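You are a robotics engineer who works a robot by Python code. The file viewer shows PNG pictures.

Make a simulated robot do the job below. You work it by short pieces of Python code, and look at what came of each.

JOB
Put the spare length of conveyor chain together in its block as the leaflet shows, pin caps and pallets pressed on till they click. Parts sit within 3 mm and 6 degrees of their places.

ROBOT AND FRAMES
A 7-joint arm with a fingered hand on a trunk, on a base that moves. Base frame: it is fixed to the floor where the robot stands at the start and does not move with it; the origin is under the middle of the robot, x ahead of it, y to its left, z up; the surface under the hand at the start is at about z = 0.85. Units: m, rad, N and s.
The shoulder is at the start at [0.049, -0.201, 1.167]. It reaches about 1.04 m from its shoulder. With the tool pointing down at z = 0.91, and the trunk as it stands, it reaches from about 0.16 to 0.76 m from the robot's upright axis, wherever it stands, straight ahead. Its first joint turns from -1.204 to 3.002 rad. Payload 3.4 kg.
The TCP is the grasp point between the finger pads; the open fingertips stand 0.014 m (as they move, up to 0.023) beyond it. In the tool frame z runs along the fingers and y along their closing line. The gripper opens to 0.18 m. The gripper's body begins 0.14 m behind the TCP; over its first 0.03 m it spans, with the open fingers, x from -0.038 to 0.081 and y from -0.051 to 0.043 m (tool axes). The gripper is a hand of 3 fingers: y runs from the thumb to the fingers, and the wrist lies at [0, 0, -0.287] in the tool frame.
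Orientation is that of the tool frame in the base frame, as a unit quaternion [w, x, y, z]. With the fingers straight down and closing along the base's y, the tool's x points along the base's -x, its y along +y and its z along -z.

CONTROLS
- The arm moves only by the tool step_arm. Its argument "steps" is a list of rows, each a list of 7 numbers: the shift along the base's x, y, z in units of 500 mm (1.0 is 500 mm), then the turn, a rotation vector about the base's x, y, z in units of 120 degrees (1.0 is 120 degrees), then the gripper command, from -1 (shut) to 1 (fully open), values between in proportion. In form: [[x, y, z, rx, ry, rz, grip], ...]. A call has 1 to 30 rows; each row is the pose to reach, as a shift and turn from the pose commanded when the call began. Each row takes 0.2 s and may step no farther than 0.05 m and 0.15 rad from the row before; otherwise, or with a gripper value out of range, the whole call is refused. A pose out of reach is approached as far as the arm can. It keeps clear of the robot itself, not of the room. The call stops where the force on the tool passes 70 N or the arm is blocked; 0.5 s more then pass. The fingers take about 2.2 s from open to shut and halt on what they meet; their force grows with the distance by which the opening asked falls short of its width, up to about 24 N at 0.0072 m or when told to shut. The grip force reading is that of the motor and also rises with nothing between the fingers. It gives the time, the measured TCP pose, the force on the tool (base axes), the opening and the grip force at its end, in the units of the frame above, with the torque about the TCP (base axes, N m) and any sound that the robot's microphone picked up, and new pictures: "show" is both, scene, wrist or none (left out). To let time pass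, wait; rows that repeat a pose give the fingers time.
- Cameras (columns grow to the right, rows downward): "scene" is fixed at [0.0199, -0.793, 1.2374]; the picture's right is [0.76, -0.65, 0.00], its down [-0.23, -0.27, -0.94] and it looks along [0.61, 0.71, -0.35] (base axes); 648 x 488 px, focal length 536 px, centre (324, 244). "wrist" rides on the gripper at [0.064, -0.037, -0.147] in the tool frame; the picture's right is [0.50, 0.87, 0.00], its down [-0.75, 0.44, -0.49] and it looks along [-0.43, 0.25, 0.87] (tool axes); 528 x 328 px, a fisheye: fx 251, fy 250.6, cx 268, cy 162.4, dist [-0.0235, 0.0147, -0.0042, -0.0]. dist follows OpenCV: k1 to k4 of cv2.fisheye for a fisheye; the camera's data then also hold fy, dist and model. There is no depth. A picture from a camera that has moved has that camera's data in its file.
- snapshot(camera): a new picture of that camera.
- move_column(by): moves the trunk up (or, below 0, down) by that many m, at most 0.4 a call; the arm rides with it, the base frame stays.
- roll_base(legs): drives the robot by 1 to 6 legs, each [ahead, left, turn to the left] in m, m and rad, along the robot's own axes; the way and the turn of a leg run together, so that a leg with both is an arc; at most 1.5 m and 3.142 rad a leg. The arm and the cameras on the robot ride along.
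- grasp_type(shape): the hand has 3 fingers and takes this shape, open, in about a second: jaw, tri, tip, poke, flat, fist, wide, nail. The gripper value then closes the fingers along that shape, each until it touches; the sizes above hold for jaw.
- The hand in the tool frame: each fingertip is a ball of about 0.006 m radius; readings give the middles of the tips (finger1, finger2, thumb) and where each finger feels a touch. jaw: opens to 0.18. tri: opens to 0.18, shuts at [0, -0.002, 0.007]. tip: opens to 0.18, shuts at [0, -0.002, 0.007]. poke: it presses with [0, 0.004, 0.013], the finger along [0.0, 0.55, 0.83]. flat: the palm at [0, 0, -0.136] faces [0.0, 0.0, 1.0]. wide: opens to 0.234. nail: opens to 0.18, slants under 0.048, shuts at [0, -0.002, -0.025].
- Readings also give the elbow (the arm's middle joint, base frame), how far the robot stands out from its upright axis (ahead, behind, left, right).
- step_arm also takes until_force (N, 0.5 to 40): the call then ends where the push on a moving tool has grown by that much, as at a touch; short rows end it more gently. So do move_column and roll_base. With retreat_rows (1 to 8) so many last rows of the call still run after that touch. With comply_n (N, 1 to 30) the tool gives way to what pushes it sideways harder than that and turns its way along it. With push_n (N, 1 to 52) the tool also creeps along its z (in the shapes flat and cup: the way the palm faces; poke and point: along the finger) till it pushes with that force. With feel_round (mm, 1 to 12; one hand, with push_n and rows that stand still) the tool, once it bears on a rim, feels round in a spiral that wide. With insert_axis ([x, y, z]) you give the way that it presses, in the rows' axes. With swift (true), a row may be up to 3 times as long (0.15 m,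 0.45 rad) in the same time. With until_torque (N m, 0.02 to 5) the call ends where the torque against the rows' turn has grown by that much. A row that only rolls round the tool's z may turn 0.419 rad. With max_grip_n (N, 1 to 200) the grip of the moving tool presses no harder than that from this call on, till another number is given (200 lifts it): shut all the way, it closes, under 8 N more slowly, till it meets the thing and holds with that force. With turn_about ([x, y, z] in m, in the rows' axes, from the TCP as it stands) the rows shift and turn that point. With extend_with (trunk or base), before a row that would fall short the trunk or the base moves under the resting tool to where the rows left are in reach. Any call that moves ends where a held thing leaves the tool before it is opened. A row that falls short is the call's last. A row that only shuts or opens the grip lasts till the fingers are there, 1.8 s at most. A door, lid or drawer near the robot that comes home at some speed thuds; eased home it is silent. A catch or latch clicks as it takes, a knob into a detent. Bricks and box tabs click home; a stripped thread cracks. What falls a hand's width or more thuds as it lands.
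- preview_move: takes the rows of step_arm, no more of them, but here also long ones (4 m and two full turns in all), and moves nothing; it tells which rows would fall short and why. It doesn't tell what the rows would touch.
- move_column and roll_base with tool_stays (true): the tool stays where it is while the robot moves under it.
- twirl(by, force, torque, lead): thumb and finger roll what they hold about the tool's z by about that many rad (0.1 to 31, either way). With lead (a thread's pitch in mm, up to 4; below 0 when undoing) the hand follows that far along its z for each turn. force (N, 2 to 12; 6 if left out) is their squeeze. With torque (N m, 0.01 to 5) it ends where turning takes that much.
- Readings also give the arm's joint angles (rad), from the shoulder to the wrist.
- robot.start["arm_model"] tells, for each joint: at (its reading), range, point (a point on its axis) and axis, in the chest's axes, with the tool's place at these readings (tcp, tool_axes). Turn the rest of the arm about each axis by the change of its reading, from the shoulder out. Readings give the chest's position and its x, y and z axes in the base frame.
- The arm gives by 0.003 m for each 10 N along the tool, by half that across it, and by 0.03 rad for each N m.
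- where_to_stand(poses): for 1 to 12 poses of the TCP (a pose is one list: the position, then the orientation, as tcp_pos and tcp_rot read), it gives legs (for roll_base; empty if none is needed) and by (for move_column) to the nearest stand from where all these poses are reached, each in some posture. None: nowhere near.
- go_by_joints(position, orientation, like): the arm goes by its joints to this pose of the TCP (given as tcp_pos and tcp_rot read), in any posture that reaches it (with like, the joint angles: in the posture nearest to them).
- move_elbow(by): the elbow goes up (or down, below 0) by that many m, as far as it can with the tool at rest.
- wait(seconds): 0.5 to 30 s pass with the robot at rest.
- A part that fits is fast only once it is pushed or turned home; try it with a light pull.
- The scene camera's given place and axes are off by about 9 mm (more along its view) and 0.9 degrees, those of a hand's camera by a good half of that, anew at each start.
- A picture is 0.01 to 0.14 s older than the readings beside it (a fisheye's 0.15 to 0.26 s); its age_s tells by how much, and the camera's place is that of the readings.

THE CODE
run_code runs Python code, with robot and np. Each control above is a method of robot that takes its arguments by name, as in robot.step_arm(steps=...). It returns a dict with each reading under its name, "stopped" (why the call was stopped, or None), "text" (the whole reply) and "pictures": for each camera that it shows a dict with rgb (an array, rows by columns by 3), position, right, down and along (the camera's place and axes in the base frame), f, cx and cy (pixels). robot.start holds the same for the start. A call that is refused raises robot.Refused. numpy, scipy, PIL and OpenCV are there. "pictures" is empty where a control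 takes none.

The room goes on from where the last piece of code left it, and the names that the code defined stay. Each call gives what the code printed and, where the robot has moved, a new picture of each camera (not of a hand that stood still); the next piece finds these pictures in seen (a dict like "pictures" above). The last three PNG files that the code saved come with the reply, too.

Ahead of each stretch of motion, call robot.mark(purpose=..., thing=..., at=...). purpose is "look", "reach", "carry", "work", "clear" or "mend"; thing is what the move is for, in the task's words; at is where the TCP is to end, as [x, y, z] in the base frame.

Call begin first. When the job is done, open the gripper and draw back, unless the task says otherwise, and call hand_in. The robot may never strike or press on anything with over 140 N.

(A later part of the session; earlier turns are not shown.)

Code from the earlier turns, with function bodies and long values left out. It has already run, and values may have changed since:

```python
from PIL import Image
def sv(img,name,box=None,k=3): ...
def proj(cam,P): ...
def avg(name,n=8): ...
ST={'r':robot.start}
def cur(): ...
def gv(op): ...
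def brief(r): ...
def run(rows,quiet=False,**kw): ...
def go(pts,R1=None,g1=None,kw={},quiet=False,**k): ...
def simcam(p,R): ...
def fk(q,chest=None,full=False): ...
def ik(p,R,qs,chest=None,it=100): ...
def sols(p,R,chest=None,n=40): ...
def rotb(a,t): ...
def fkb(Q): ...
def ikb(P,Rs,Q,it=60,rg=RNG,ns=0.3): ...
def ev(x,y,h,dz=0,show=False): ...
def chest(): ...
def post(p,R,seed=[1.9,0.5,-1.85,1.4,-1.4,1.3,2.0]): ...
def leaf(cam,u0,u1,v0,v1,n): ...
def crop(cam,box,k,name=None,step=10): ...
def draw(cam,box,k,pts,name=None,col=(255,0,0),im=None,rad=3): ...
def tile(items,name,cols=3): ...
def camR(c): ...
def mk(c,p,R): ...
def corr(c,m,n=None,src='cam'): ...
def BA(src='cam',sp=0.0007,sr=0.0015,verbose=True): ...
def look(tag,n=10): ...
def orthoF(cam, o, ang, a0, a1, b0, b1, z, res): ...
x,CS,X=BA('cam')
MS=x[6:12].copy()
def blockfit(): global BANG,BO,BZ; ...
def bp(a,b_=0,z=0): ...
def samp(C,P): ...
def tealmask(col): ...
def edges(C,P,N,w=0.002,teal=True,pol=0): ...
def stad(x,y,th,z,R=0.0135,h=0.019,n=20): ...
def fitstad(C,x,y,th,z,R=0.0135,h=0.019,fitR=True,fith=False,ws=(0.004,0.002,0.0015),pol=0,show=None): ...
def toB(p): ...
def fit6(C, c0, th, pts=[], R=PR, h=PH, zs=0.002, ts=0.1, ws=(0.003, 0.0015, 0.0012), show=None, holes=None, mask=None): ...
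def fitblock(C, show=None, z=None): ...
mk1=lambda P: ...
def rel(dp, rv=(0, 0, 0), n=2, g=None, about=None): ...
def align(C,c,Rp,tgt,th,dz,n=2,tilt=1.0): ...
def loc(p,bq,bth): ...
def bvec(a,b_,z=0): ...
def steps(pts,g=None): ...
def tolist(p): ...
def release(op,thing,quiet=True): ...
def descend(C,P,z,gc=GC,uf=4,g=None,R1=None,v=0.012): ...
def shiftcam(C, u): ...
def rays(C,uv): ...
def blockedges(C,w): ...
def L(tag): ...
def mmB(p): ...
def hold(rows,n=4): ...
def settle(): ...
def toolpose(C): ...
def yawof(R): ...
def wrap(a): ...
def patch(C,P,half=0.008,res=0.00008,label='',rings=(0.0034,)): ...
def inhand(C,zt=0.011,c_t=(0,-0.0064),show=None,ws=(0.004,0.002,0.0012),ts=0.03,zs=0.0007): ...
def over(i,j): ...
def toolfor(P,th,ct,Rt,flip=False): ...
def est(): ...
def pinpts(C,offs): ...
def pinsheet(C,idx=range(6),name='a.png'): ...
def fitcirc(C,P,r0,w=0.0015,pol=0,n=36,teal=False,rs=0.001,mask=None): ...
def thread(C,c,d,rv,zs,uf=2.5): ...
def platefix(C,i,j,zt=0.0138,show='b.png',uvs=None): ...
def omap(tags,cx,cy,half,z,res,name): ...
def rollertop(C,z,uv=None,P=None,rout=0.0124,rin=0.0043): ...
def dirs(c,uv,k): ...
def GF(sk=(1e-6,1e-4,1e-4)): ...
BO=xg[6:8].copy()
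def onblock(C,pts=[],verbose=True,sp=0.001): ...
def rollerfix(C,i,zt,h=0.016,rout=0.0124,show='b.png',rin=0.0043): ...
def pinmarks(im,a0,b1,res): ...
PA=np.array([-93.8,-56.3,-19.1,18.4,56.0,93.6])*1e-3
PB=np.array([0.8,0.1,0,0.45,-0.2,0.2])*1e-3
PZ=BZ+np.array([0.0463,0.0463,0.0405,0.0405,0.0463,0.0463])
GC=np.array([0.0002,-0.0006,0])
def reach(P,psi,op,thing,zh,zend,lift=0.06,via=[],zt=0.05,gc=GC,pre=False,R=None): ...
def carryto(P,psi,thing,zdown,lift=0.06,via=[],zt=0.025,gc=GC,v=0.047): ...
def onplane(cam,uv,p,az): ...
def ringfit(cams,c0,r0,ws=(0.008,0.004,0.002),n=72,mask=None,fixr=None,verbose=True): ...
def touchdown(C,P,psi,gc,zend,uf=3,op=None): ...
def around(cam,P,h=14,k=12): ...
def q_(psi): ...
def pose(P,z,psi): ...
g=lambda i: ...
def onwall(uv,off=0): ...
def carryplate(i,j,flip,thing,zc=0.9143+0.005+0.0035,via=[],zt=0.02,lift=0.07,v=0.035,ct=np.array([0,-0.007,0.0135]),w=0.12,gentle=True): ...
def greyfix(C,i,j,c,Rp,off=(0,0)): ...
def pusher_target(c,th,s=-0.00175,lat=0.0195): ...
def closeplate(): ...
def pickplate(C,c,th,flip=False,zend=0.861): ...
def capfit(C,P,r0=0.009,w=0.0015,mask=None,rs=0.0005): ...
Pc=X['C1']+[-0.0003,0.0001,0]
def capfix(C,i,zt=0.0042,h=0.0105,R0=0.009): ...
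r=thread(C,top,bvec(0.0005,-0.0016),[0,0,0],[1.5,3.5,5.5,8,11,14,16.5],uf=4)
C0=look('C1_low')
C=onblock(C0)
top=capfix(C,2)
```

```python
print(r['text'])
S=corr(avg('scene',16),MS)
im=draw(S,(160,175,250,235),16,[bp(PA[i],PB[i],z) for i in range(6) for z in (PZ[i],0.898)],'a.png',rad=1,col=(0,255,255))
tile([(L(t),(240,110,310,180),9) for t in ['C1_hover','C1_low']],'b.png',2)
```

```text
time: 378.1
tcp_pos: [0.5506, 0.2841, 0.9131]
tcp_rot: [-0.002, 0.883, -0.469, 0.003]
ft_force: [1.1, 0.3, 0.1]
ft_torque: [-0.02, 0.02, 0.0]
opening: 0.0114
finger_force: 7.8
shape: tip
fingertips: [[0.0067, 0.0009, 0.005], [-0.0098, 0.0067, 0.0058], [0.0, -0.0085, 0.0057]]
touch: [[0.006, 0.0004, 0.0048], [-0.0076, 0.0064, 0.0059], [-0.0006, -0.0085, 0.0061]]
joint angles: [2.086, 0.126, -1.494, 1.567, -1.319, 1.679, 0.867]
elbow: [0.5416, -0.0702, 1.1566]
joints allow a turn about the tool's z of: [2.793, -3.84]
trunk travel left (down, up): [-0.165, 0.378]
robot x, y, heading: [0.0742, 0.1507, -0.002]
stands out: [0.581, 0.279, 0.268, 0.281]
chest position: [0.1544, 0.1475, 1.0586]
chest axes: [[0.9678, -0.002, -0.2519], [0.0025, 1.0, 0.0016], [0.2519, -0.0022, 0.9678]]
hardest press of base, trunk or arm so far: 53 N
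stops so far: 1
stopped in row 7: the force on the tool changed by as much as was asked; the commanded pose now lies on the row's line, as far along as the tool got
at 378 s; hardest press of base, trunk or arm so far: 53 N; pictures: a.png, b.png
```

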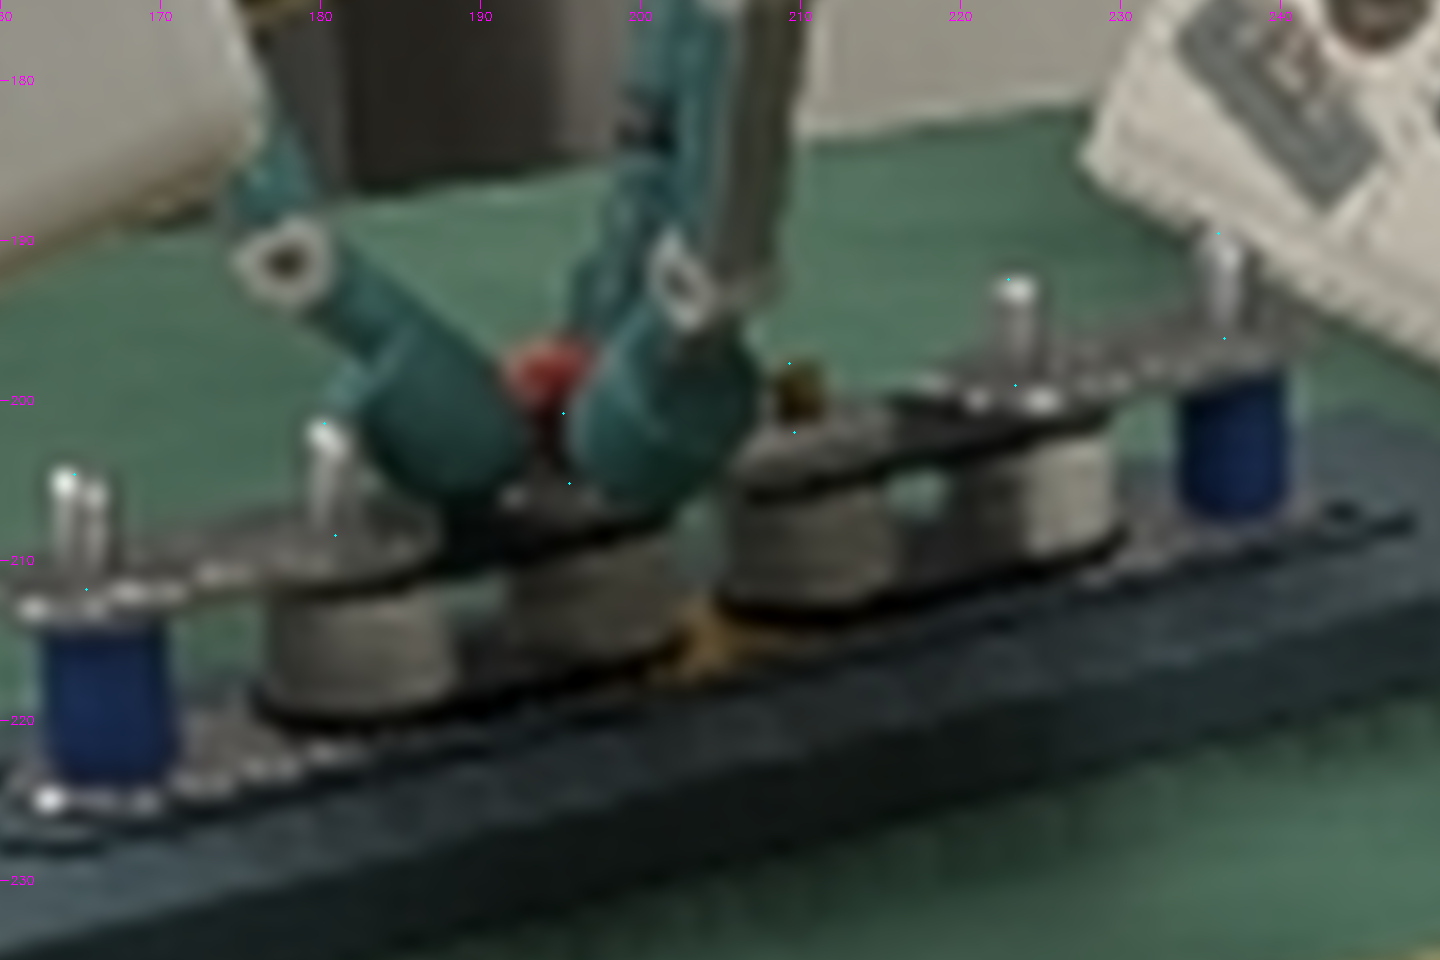

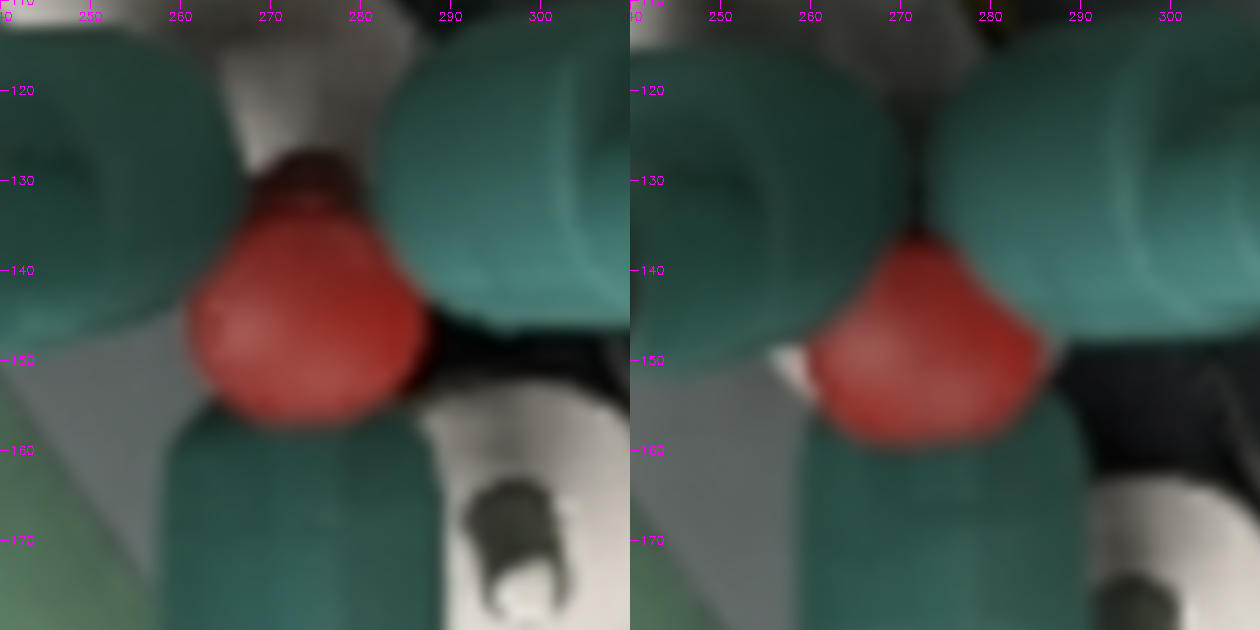

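```python
import inspect
print(PA,PB,PZ,GC,BO)
print(ST['r']['text'])
C=look('cap3b')
S=corr(avg('scene'),MS)
sv(crop(C,(0,0,528,328),2),'a.png') if False else None
```

```text
(pts, R1=None, g1=None, v=0.045, w=0.13, blend=0.05, rspan=(0, 1), gspan=(0, 1), p0=None, R0=None, nmin=1)
[-0.0938 -0.0563 -0.0191  0.0184  0.056   0.0936] [ 0.0008  0.0001  0.      0.0005 -0.0002  0.0002] [0.9141 0.9141 0.9083 0.9083 0.9141 0.9141] [ 0.0002 -0.0006  0.    ] [0.5682 0.2868]
time: 378.1
tcp_pos: [0.5506, 0.2841, 0.9131]
tcp_rot: [-0.002, 0.883, -0.469, 0.003]
ft_force: [1.1, 0.3, 0.1]
ft_torque: [-0.02, 0.02, 0.0]
opening: 0.0114
finger_force: 7.8
shape: tip
fingertips: [[0.0067, 0.0009, 0.005], [-0.0098, 0.0067, 0.0058], [0.0, -0.0085, 0.0057]]
touch: [[0.006, 0.0004, 0.0048], [-0.0076, 0.0064, 0.0059], [-0.0006, -0.0085, 0.0061]]
joint angles: [2.086, 0.126, -1.494, 1.567, -1.319, 1.679, 0.867]
elbow: [0.5416, -0.0702, 1.1566]
joints allow a turn about the tool's z of: [2.793, -3.84]
trunk travel left (down, up): [-0.165, 0.378]
robot x, y, heading: [0.0742, 0.1507, -0.002]
stands out: [0.581, 0.279, 0.268, 0.281]
chest position: [0.1544, 0.1475, 1.0586]
chest axes: [[0.9678, -0.002, -0.2519], [0.0025, 1.0, 0.0016], [0.2519, -0.0022, 0.9678]]
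hardest press of base, trunk or arm so far: 53 N
stops so far: 1
stopped in row 7: the force on the tool changed by as much as was asked; the commanded pose now lies on the row's line, as far along as the tool got
at 378 s; hardest press of base, trunk or arm so far: 53 N; pictures: none, as the robot has not moved
```

```python
Image.fromarray(crop(C,(130,30,430,260),4)).save('a.png')
uv=proj(S,bp(PA[2],0,0.905));print(uv)
Image.fromarray(crop(S,(uv[0]-70,uv[1]-60,uv[0]+70,uv[1]+40),8)).save('b.png')
Image.fromarray(S['rgb']).resize((1296,976)).save('c.png')
```

```text
[195.3187 202.2268]
at 378 s; hardest press of base, trunk or arm so far: 53 N; pictures: a.png, b.png, c.png
```

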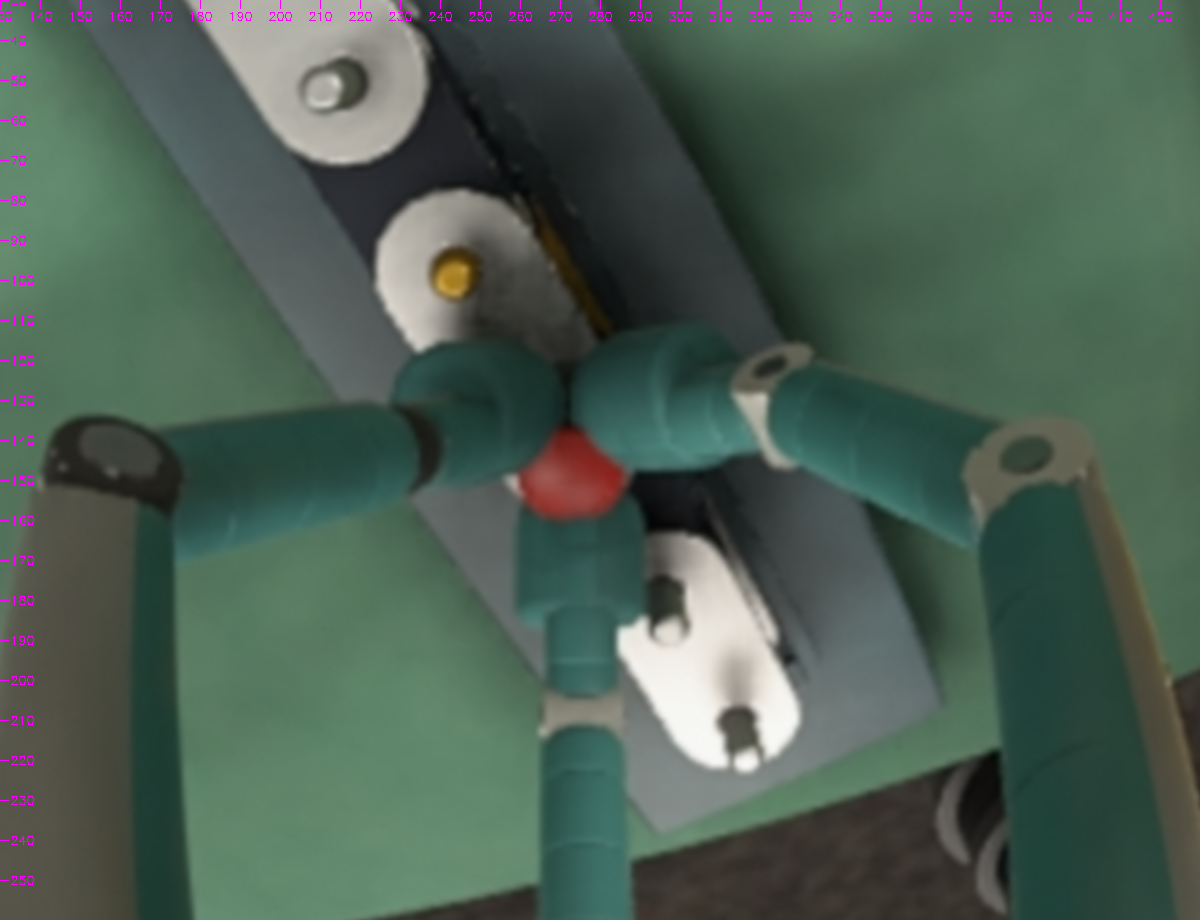

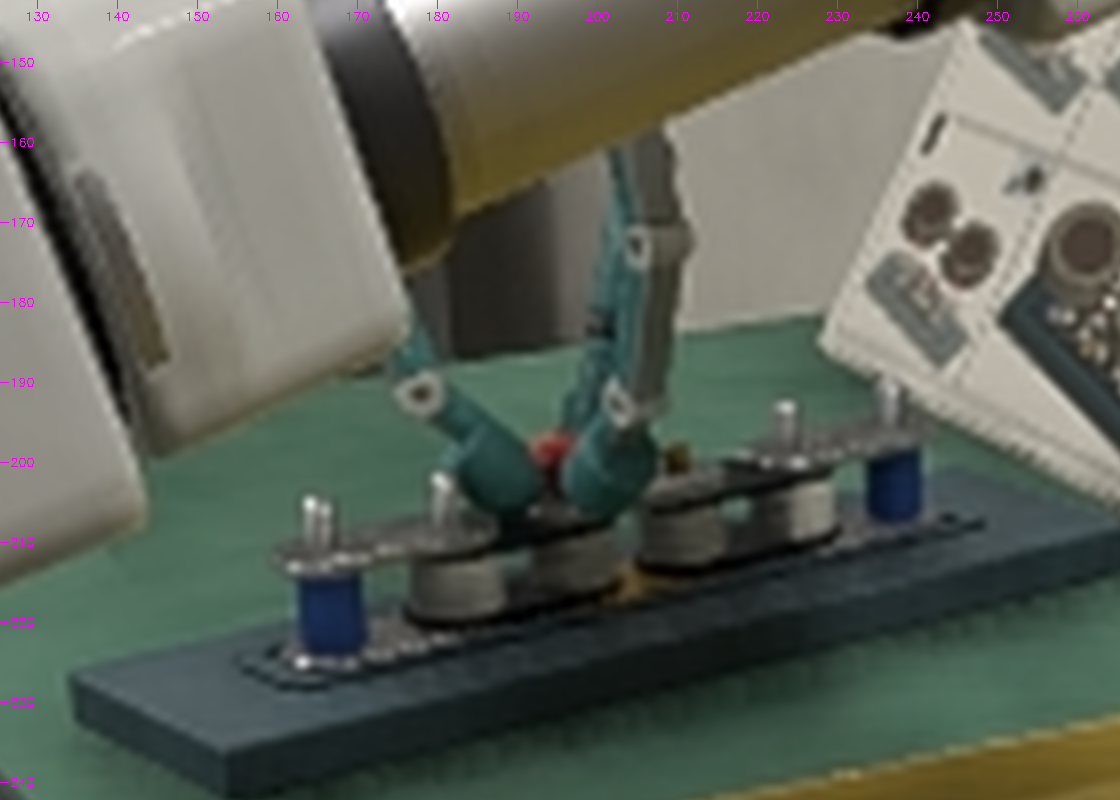

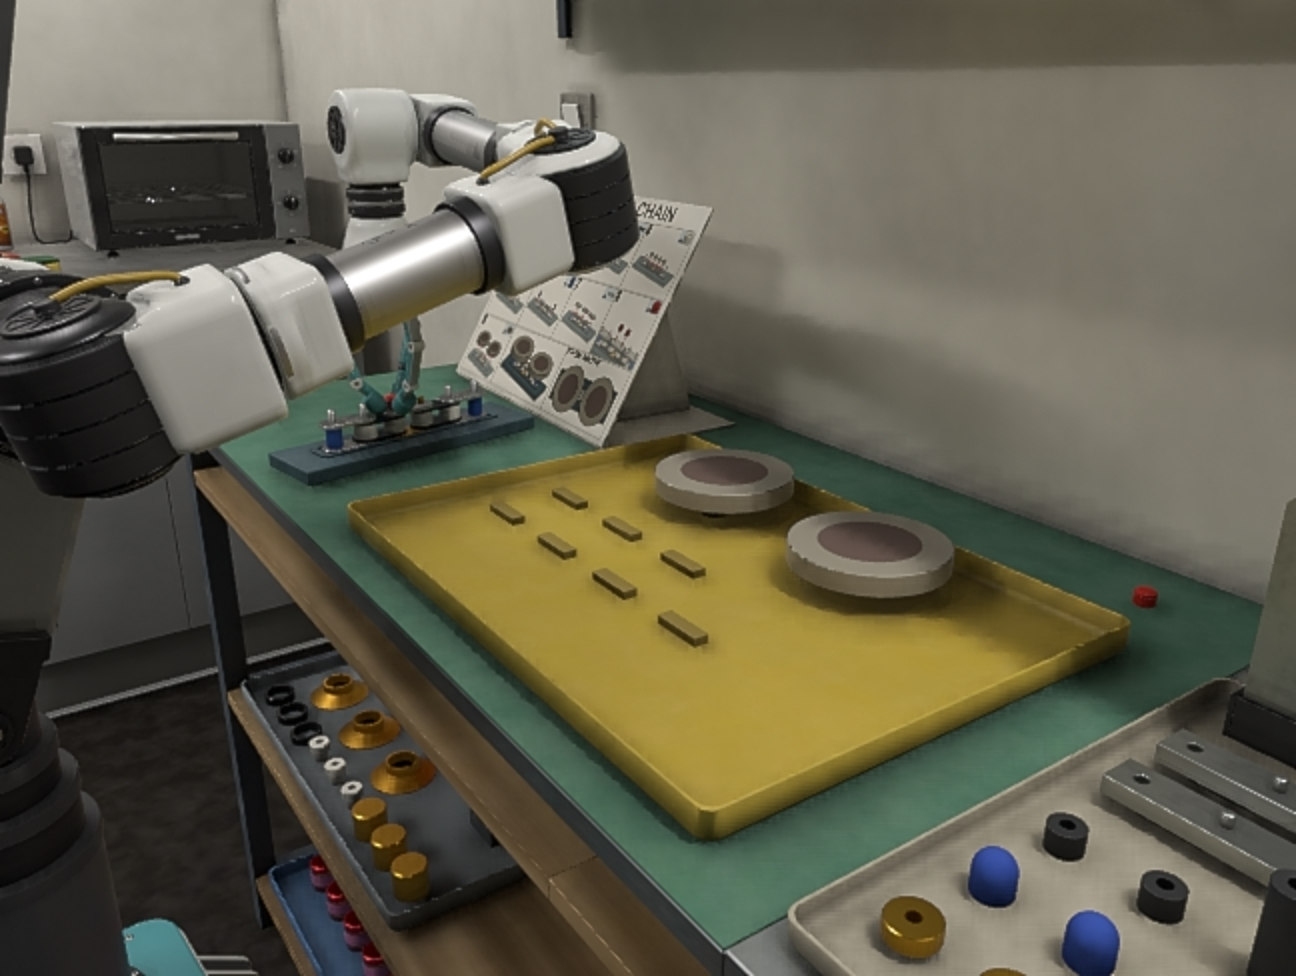

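```python
p0,_=cur()
robot.mark(purpose='clear',thing='pin cap',at=tolist(p0+[0,0,0.026]))
g=gv(0.026)
rows=[[0,0,0,0,0,0,g]]+[[0,0,dz/0.5,0,0,0,g] for dz in (0.004,0.013,0.022,0.026)]
r=run(hold(rows,3))
C=look('cap3rel');S=corr(avg('scene'),MS)
Image.fromarray(crop(C,(200,70,340,190),8)).save('a.png')
uv=proj(S,bp(PA[2],0,0.905))
Image.fromarray(crop(S,(uv[0]-45,uv[1]-35,uv[0]+50,uv[1]+30),12,step=5)).save('b.png')
```

```text
{'time': 380.8, 'stopped': None, 'tcp_pos': [0.5498, 0.2833, 0.9401], 'tcp_rot': [-0.002, 0.883, -0.469, 0.003], 'ft_force': [-1.0, -0.4, 0.2], 'ft_torque': [0.01, -0.01, 0.01], 'opening': 0.0258, 'finger_force': 0.0}
   mean force: [-0.03, -0.09, -0.2]
   fingertips: [[0.0159, 0.0085, 0.0068], [-0.0174, 0.0101, 0.0067], [0.0005, -0.0193, 0.0067]]
   joint angles: [2.119, 0.12, -1.468, 1.541, -1.29, 1.712, 0.857]
   joints allow a turn about the tool's z of: [2.793, -3.84]
   hardest press of base, trunk or arm so far: 53 N
   stops so far: 1
at 381 s; hardest press of base, trunk or arm so far: 53 N; pictures: scene, wrist, a.png, b.png
```

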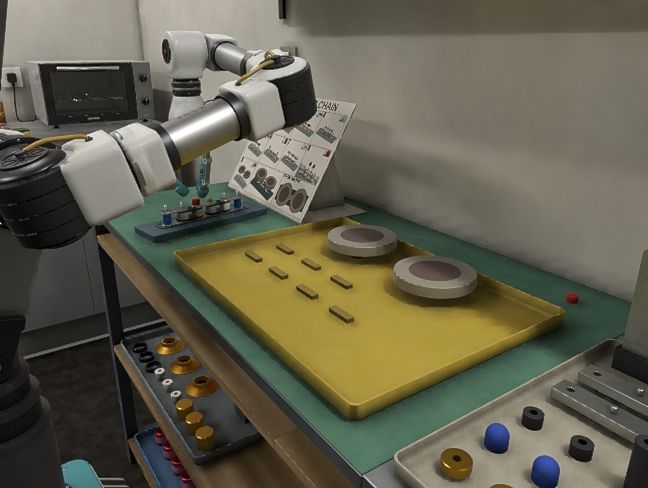

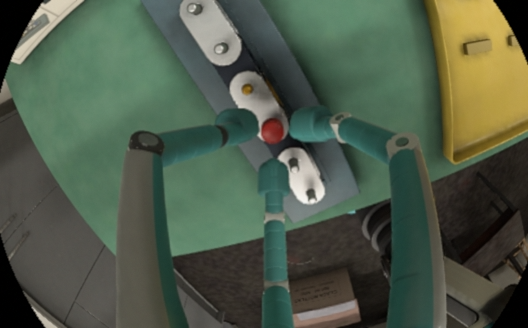

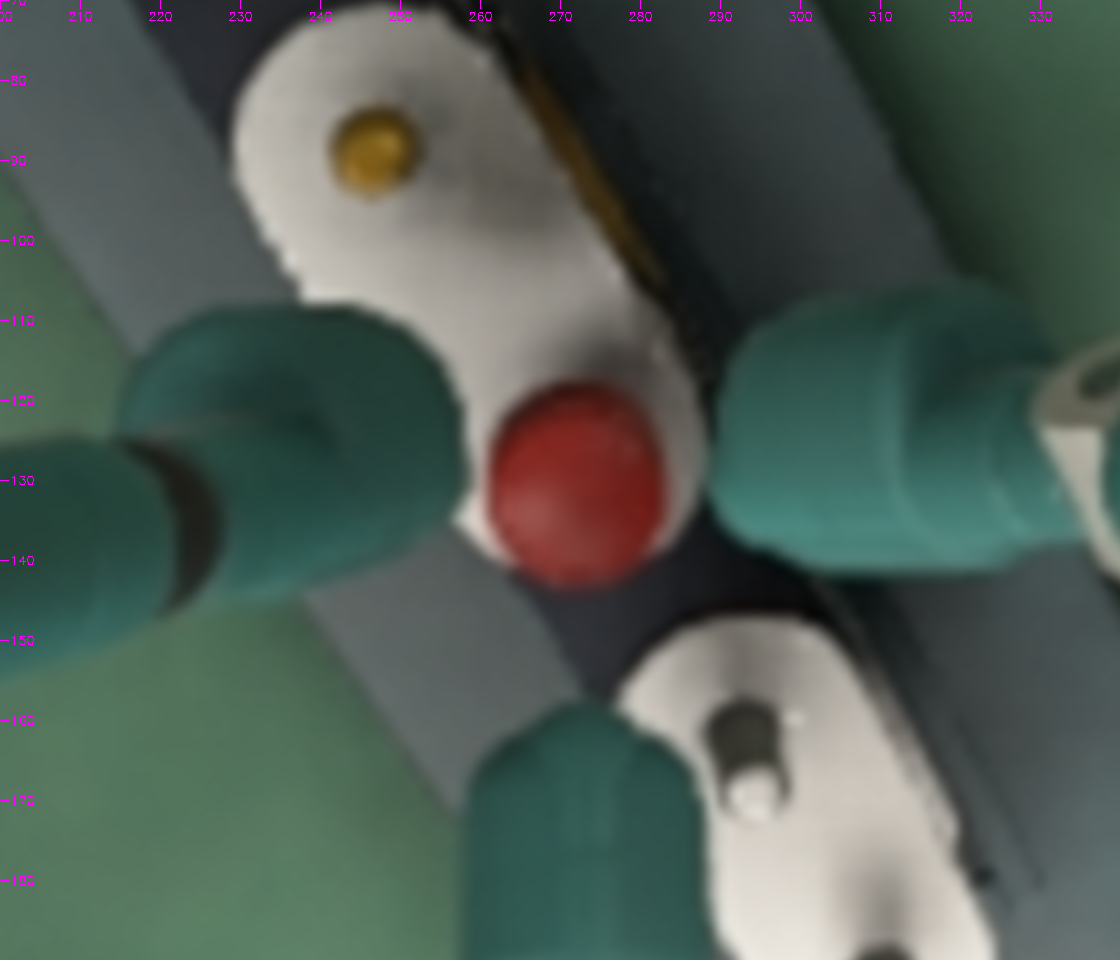

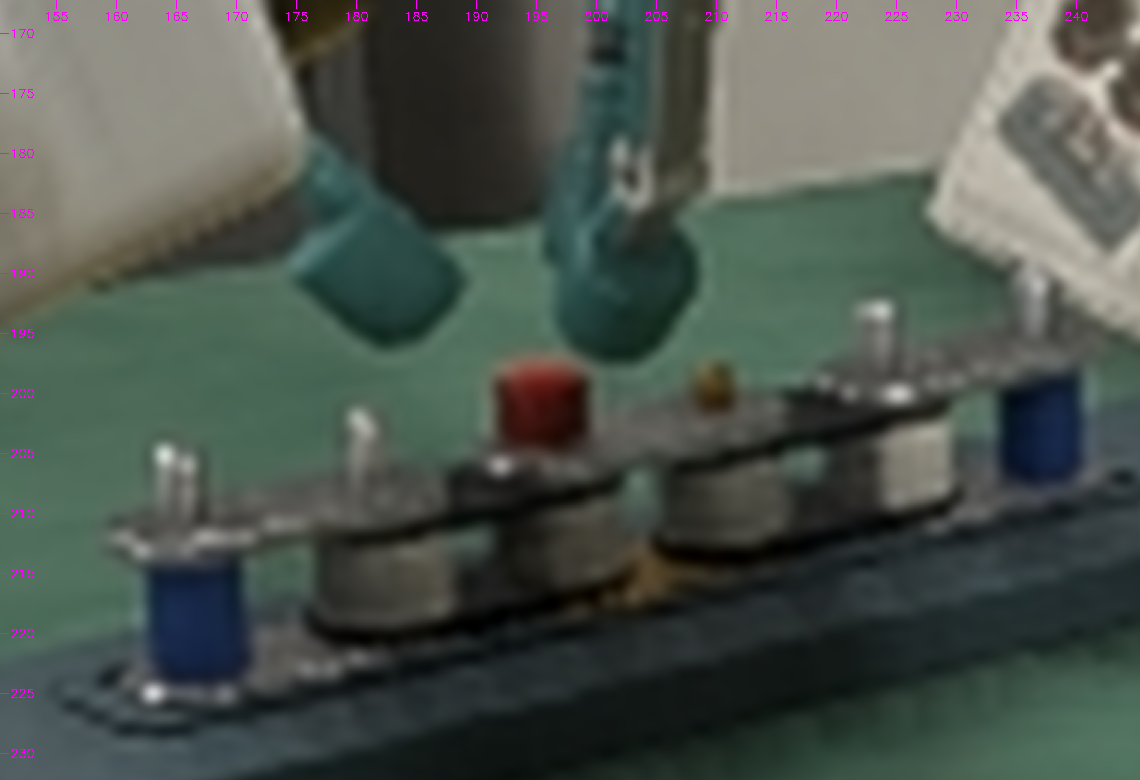

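```python
C2=onblock(C)
p,R=toolpose(C2);print('tool by block',p.round(4),'reading',cur()[0], 'pin',bp(PA[2],PB[2]).round(4))
a=np.linspace(0,2*np.pi,37)[:-1];N=np.c_[np.cos(a),np.sin(a),0*a]
box=(250,105,300,155)
im=draw(C2,box,16,bp(PA[2],PB[2],0.9135)+0.0083*N,rad=2,col=(0,255,0));draw(C2,box,16,bp(PA[2],PB[2],0.9025)+0.0083*N,'a.png',im=im,rad=2,col=(255,255,0))
box=(170,175,220,215)
tips=np.array(ST['r']['fingertips']);p_,R_=cur()
im=draw(S,box,20,p_+tips@R_.T,rad=4)
draw(S,box,20,[bp(PA[i],PB[i],z) for i in (1,2,3) for z in (PZ[i],0.898)],im=im,rad=3,col=(0,255,255))
draw(S,box,20,np.r_[bp(PA[2],PB[2],0.9135)+0.0083*N,bp(PA[2],PB[2],0.9025)+0.0083*N],'b.png',im=im,rad=1,col=(0,255,0))
```

```text
cam shift mm [-0.33  0.29 -0.49] deg [-0.07  0.    0.01] edges [(91, 0.01), (85, 0.02), (0, 0), (39, -0.02)] pts []
tool by block [0.5499 0.2843 0.9409] reading [0.5498 0.2833 0.9401] pin [0.5491 0.2854 0.    ]
at 381 s; hardest press of base, trunk or arm so far: 53 N; pictures: a.png, b.png
```

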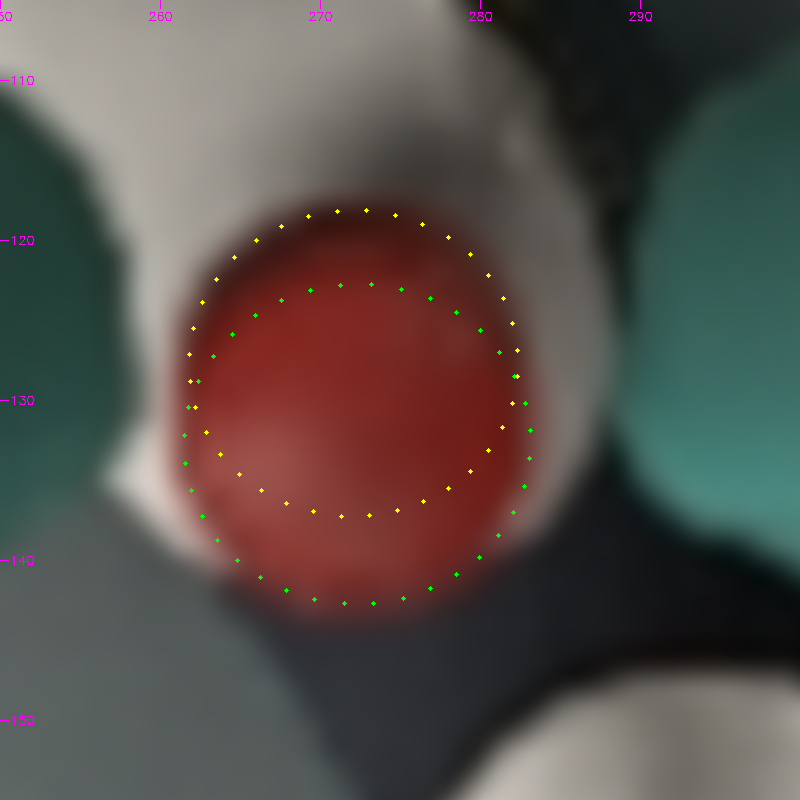

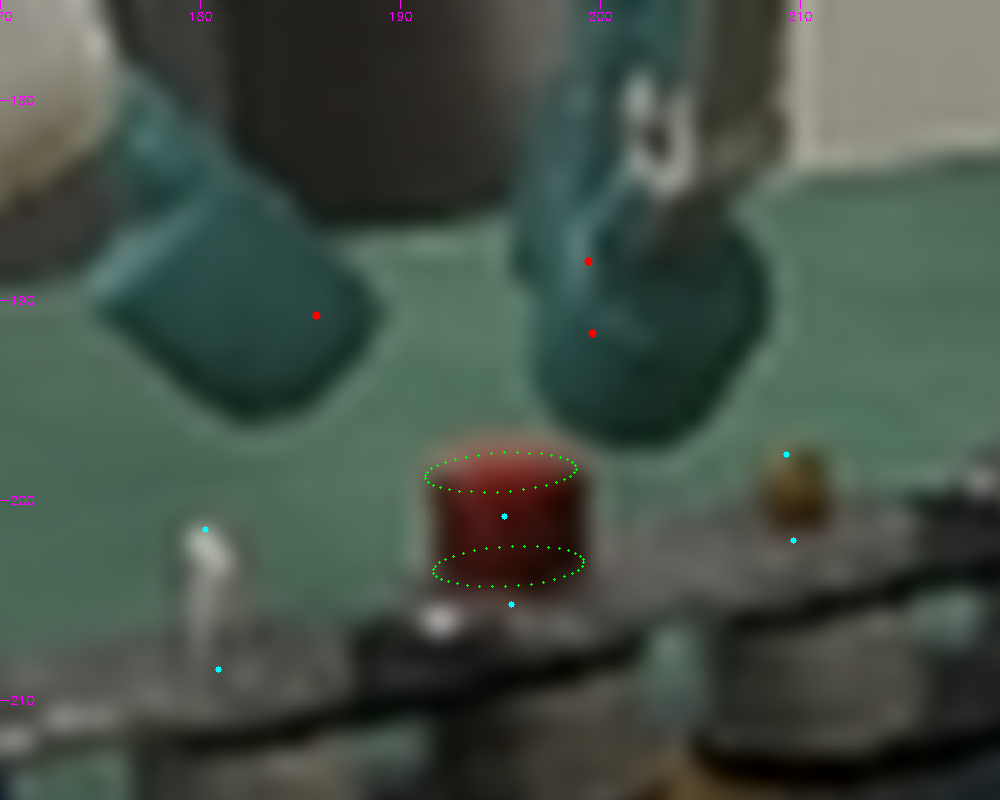

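```python
def presscap(C2,i,ztop,uf=22,extra=0.016):
    p,R=toolpose(C2);P=bp(PA[i],PB[i]);d=P-(p+R@np.array([0,-0.0005,0.013]));d[2]=0
    zc=ztop+0.0135-p[2];print('lateral',(d*1e3).round(1),'contact after',round(zc*1e3,1))
    robot.mark(purpose='work',thing='pin cap',at=tolist([P[0],P[1],0.922]))
    zs=[0,(zc+0.003)*0.3,(zc+0.003)*0.65,zc+0.003]+list(np.arange(zc+0.0015,zc-extra,-0.0014))
    rows=[[d[0]/0.5,d[1]/0.5,float(z)/0.5,0,0,0,-1] for z in zs];rows[0][:3]=[0,0,0]
    return run([tolist(r_) for r_ in rows],until_force=uf,max_grip_n=200)
r=presscap(C2,2,0.9135)
print(r['text'])
```

```text
lateral [-1.3  0.8  0. ] contact after -13.9
{'time': 385.2, 'stopped': "stopped in row 15: the force on the tool changed by as much as was asked; the commanded pose now lies on the row's line, as far along as the tool got", 'tcp_pos': [0.5483, 0.2846, 0.9275], 'tcp_rot': [-0.002, 0.883, -0.469, 0.003], 'ft_force': [-0.8, -0.3, 4.0], 'ft_torque': [0.01, 0.01, 0.0], 'opening': 0.0, 'finger_force': 23.9}
   fingertips: [[0.0041, 0.003, 0.0069], [-0.0032, 0.0048, 0.0075], [-0.0003, -0.0012, 0.0056]]
   joint angles: [2.101, 0.119, -1.478, 1.553, -1.304, 1.696, 0.864]
   joints allow a turn about the tool's z of: [2.793, -3.84]
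   heard: snap
   hardest press of base, trunk or arm so far: 53 N
   stops so far: 1
   stopped in row 15: the force on the tool changed by as much as was asked; the commanded pose now lies on the row's line, as far along as the tool got
time: 385.2
tcp_pos: [0.5483, 0.2846, 0.9275]
tcp_rot: [-0.002, 0.883, -0.469, 0.003]
ft_force: [-0.8, -0.3, 4.0]
ft_torque: [0.01, 0.01, 0.0]
opening: 0.0
finger_force: 23.9
shape: tip
fingertips: [[0.0041, 0.003, 0.0069], [-0.0032, 0.0048, 0.0075], [-0.0003, -0.0012, 0.0056]]
joint angles: [2.101, 0.119, -1.478, 1.553, -1.304, 1.696, 0.864]
elbow: [0.5371, -0.0646, 1.1598]
joints allow a turn about the tool's z of: [2.793, -3.84]
trunk travel left (down, up): [-0.165, 0.377]
robot x, y, heading: [0.0741, 0.1508, -0.002]
stands out: [0.579, 0.279, 0.268, 0.28]
chest position: [0.1533, 0.1467, 1.0583]
chest axes: [[0.9678, -0.0018, -0.2516], [0.0024, 1.0, 0.0022], [0.2516, -0.0027, 0.9678]]
heard: snap
hardest press of base, trunk or arm so far: 53 N
stops so far: 1
stopped in row 15: the force on the tool changed by as much as was asked; the commanded pose now lies on the row's line, as far along as the tool got
at 385 s; hardest press of base, trunk or arm so far: 53 N; pictures: scene, wrist
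```

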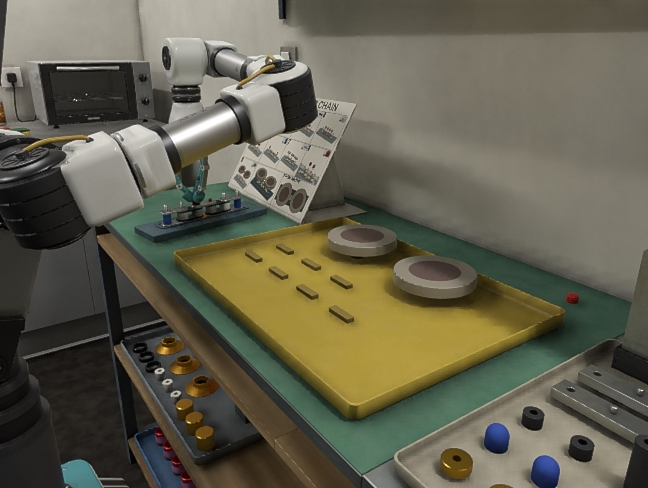

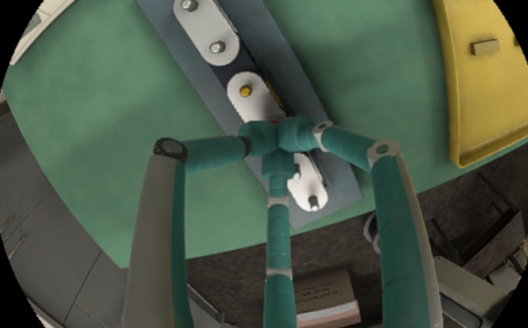

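```python
S0=S;S=corr(avg('scene',16),MS);C=look('cap3press')
box=(170,175,220,215)
tile([(S0,box,14),(S,box,14)],'a.png',2)
Image.fromarray(crop(C,(210,80,330,190),8)).save('b.png')
```

```text
at 385 s; hardest press of base, trunk or arm so far: 53 N; pictures: a.png, b.png
```

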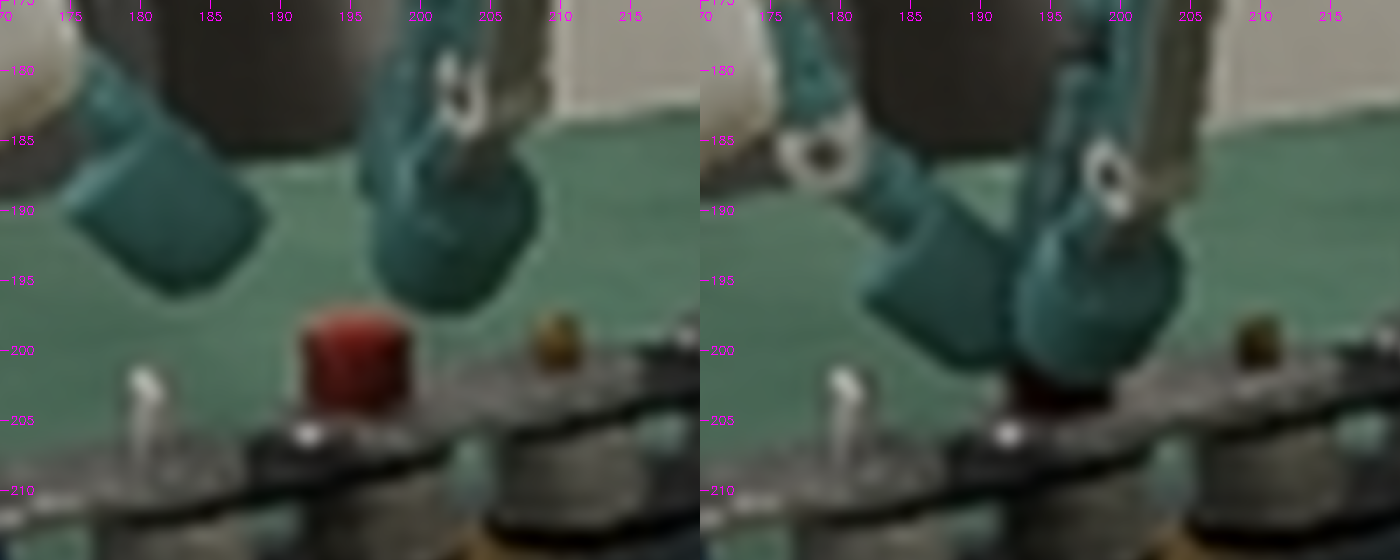

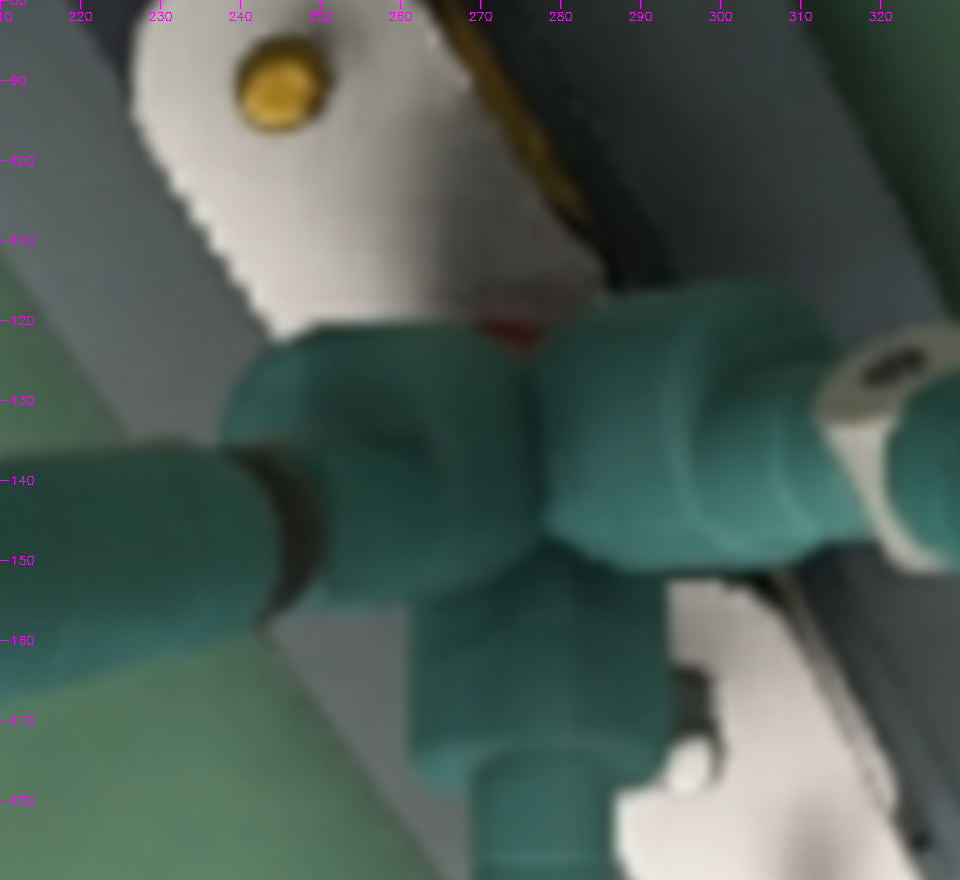

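```python
C2=onblock(C);p,R=toolpose(C2);d=bp(PA[2],PB[2])-(p+R@GC);d[2]=0;print(d,p)
robot.mark(purpose='reach',thing='pin cap',at=tolist([p[0]+d[0],p[1]+d[1],0.9155]))
g=gv(0.027);dz=0.9155-p[2]
rows=[[0,0,0.002/0.5,0,0,0,-1],[0,0,0.002/0.5,0,0,0,g]]+[tolist([d[0]/0.5,d[1]/0.5,(0.002+(dz-0.002)*f)/0.5,0,0,0,g]) for f in (0.3,0.65,0.9,1)]
r=run(rows,until_force=5)
S1=corr(avg('scene',16),MS);C=look('cap3chk')
box=(170,175,220,215)
tile([(S0,box,14),(S1,box,14)],'a.png',2)
Image.fromarray(crop(C,(210,80,330,190),8)).save('b.png')
```

```text
cam shift mm [-0.48 -0.15  0.37] deg [-0.04 -0.    0.01] edges [(101, 0.01), (77, 0.08), (0, 0), (37, 0.04)] pts []
[0.0002 0.0004 0.    ] [0.5483 0.2849 0.9279]
{'time': 387.3, 'stopped': None, 'tcp_pos': [0.5494, 0.285, 0.9136], 'tcp_rot': [-0.002, 0.883, -0.469, 0.003], 'ft_force': [0.0, 1.1, 0.5], 'ft_torque': [0.01, -0.02, 0.05], 'opening': 0.0284, 'finger_force': 0.0}
   fingertips: [[0.0164, 0.0105, 0.0074], [-0.0171, 0.0101, 0.007], [-0.0004, -0.0198, 0.0073]]
   touch: [-, -, [-0.001, -0.022, 0.0147]]
   joint angles: [2.084, 0.124, -1.491, 1.567, -1.321, 1.681, 0.871]
   joints allow a turn about the tool's z of: [2.793, -3.84]
   hardest press of base, trunk or arm so far: 53 N
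   stops so far: 1
at 387 s; hardest press of base, trunk or arm so far: 53 N; pictures: scene, wrist, a.png, b.png
```

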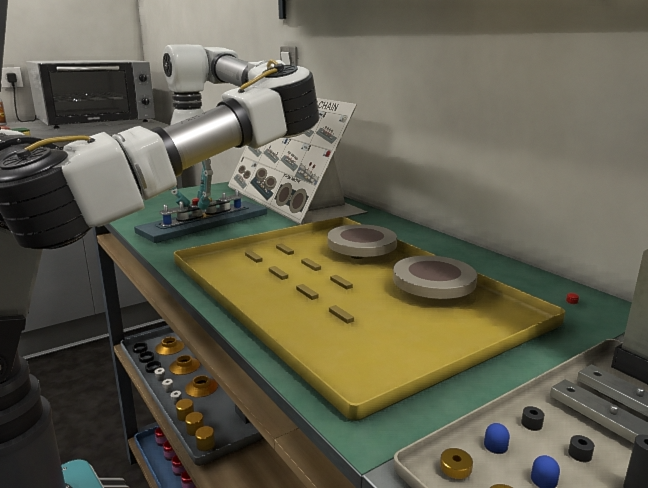

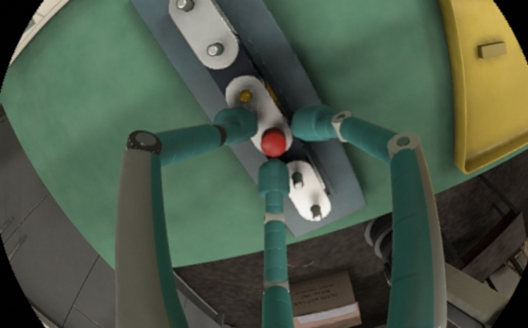

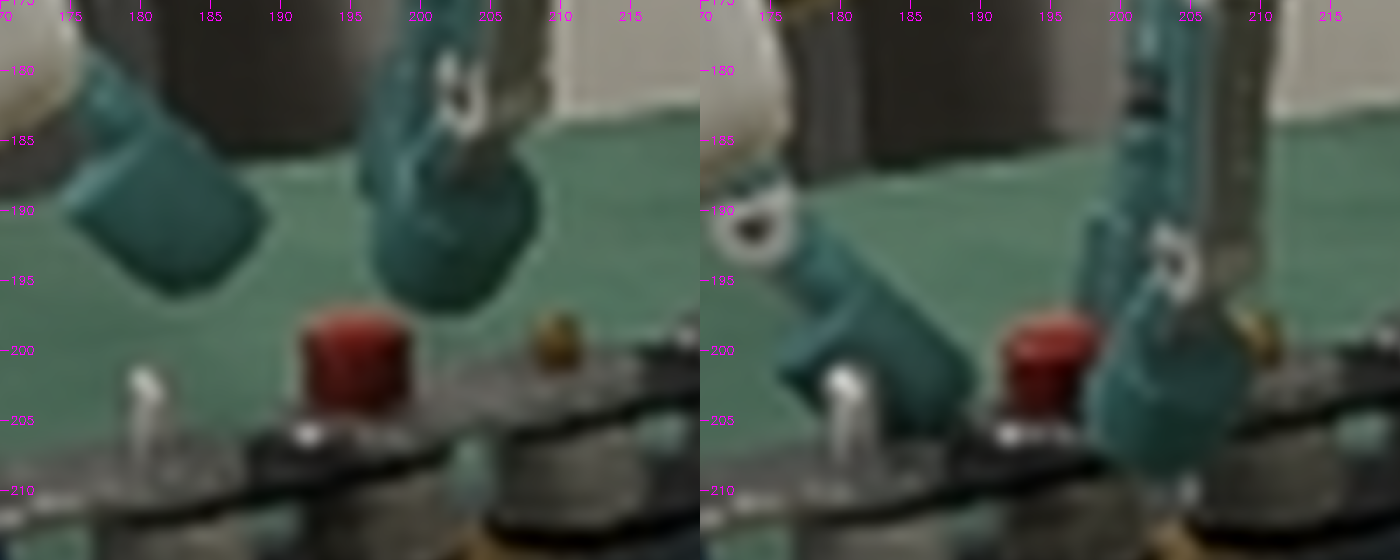

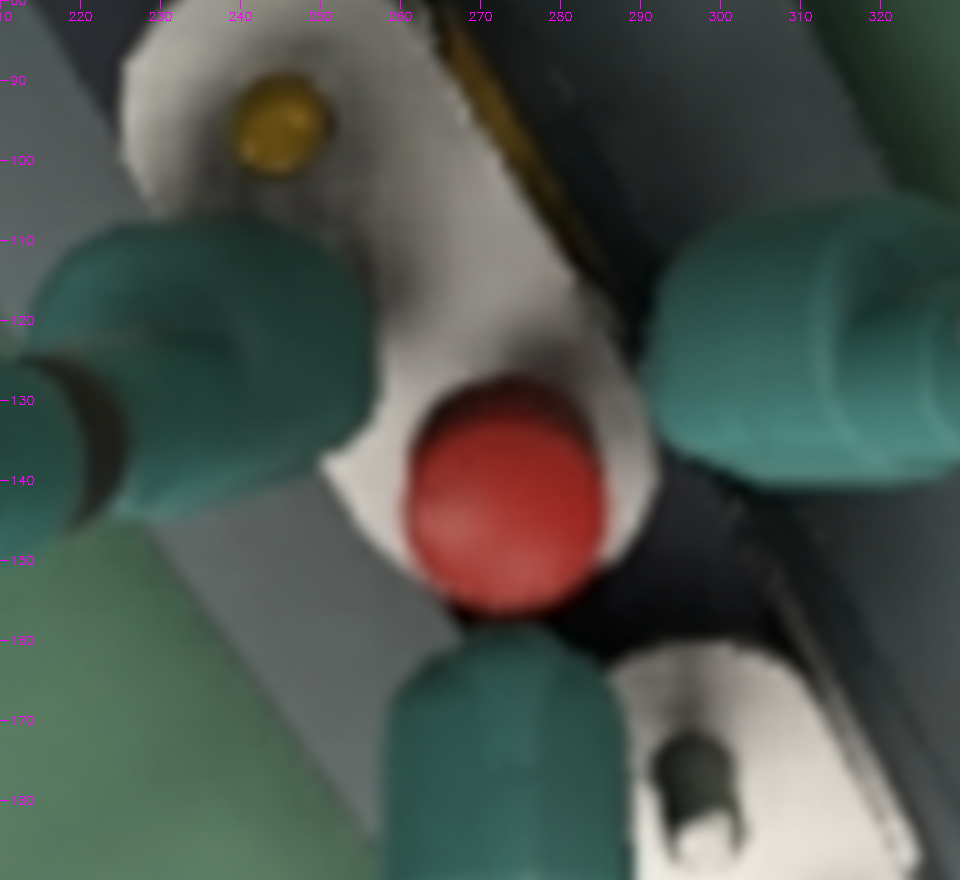

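```python
p0,_=cur()
robot.mark(purpose='work',thing='pin cap',at=tolist(p0+[0,0,0.003]))
r=run([[0,0,0.001/0.5,0,0,0,gv(0.024)]]+[[0,0,0.001/0.5,0,0,0,-1]]*4,max_grip_n=7)
Ca=look('cap3grip');Sa=corr(avg('scene',16),MS)
r=run(hold([[0,0,0.0012/0.5,0,0,0,-1],[0,0,0.0025/0.5,0,0,0,-1]],4),until_force=4)
Cb=look('cap3pull');Sb=corr(avg('scene',16),MS)
box=(155,185,245,230)
tile([(Sa,box,12),(Sb,box,12)],'a.png',1)
tile([(Ca,(210,70,340,200),5),(Cb,(210,70,340,200),5)],'b.png',2)
```

```text
{'time': 388.6, 'stopped': None, 'tcp_pos': [0.5489, 0.2852, 0.9134], 'tcp_rot': [-0.002, 0.883, -0.469, 0.003], 'ft_force': [0.3, -0.3, -0.5], 'ft_torque': [-0.06, -0.01, 0.01], 'opening': 0.0231, 'finger_force': 6.5}
   mean force: [-0.18, -0.16, 0.19]
   fingertips: [[0.0106, 0.0055, 0.0044], [-0.0124, 0.0068, 0.0049], [0.0006, -0.0138, 0.0048]]
   touch: [[0.0071, 0.0045, 0.0046], [-0.0079, 0.0051, 0.0038], [-0.0009, -0.0094, 0.0043]]
   joint angles: [2.084, 0.122, -1.491, 1.569, -1.321, 1.681, 0.871]
   joints allow a turn about the tool's z of: [2.793, -3.84]
   hardest press of base, trunk or arm so far: 53 N
   stops so far: 1
{'time': 390.0, 'stopped': None, 'tcp_pos': [0.5493, 0.2852, 0.9148], 'tcp_rot': [-0.002, 0.883, -0.469, 0.003], 'ft_force': [-1.0, 0.7, -3.0], 'ft_torque': [0.01, -0.05, -0.01], 'opening': 0.0229, 'finger_force': 7.2}
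   mean force: [-0.12, 0.06, -3.02]
   fingertips: [[0.0112, 0.0061, 0.0057], [-0.0124, 0.0068, 0.0049], [0.0006, -0.0138, 0.0048]]
   touch: [[0.0071, 0.0038, 0.0044], [-0.0082, 0.0051, 0.0045], [-0.0005, -0.009, 0.0054]]
   joint angles: [2.087, 0.122, -1.489, 1.566, -1.318, 1.682, 0.871]
   joints allow a turn about the tool's z of: [2.793, -3.84]
   hardest press of base, trunk or arm so far: 53 N
   stops so far: 1
at 390 s; hardest press of base, trunk or arm so far: 53 N; pictures: scene, wrist, a.png, b.png
```

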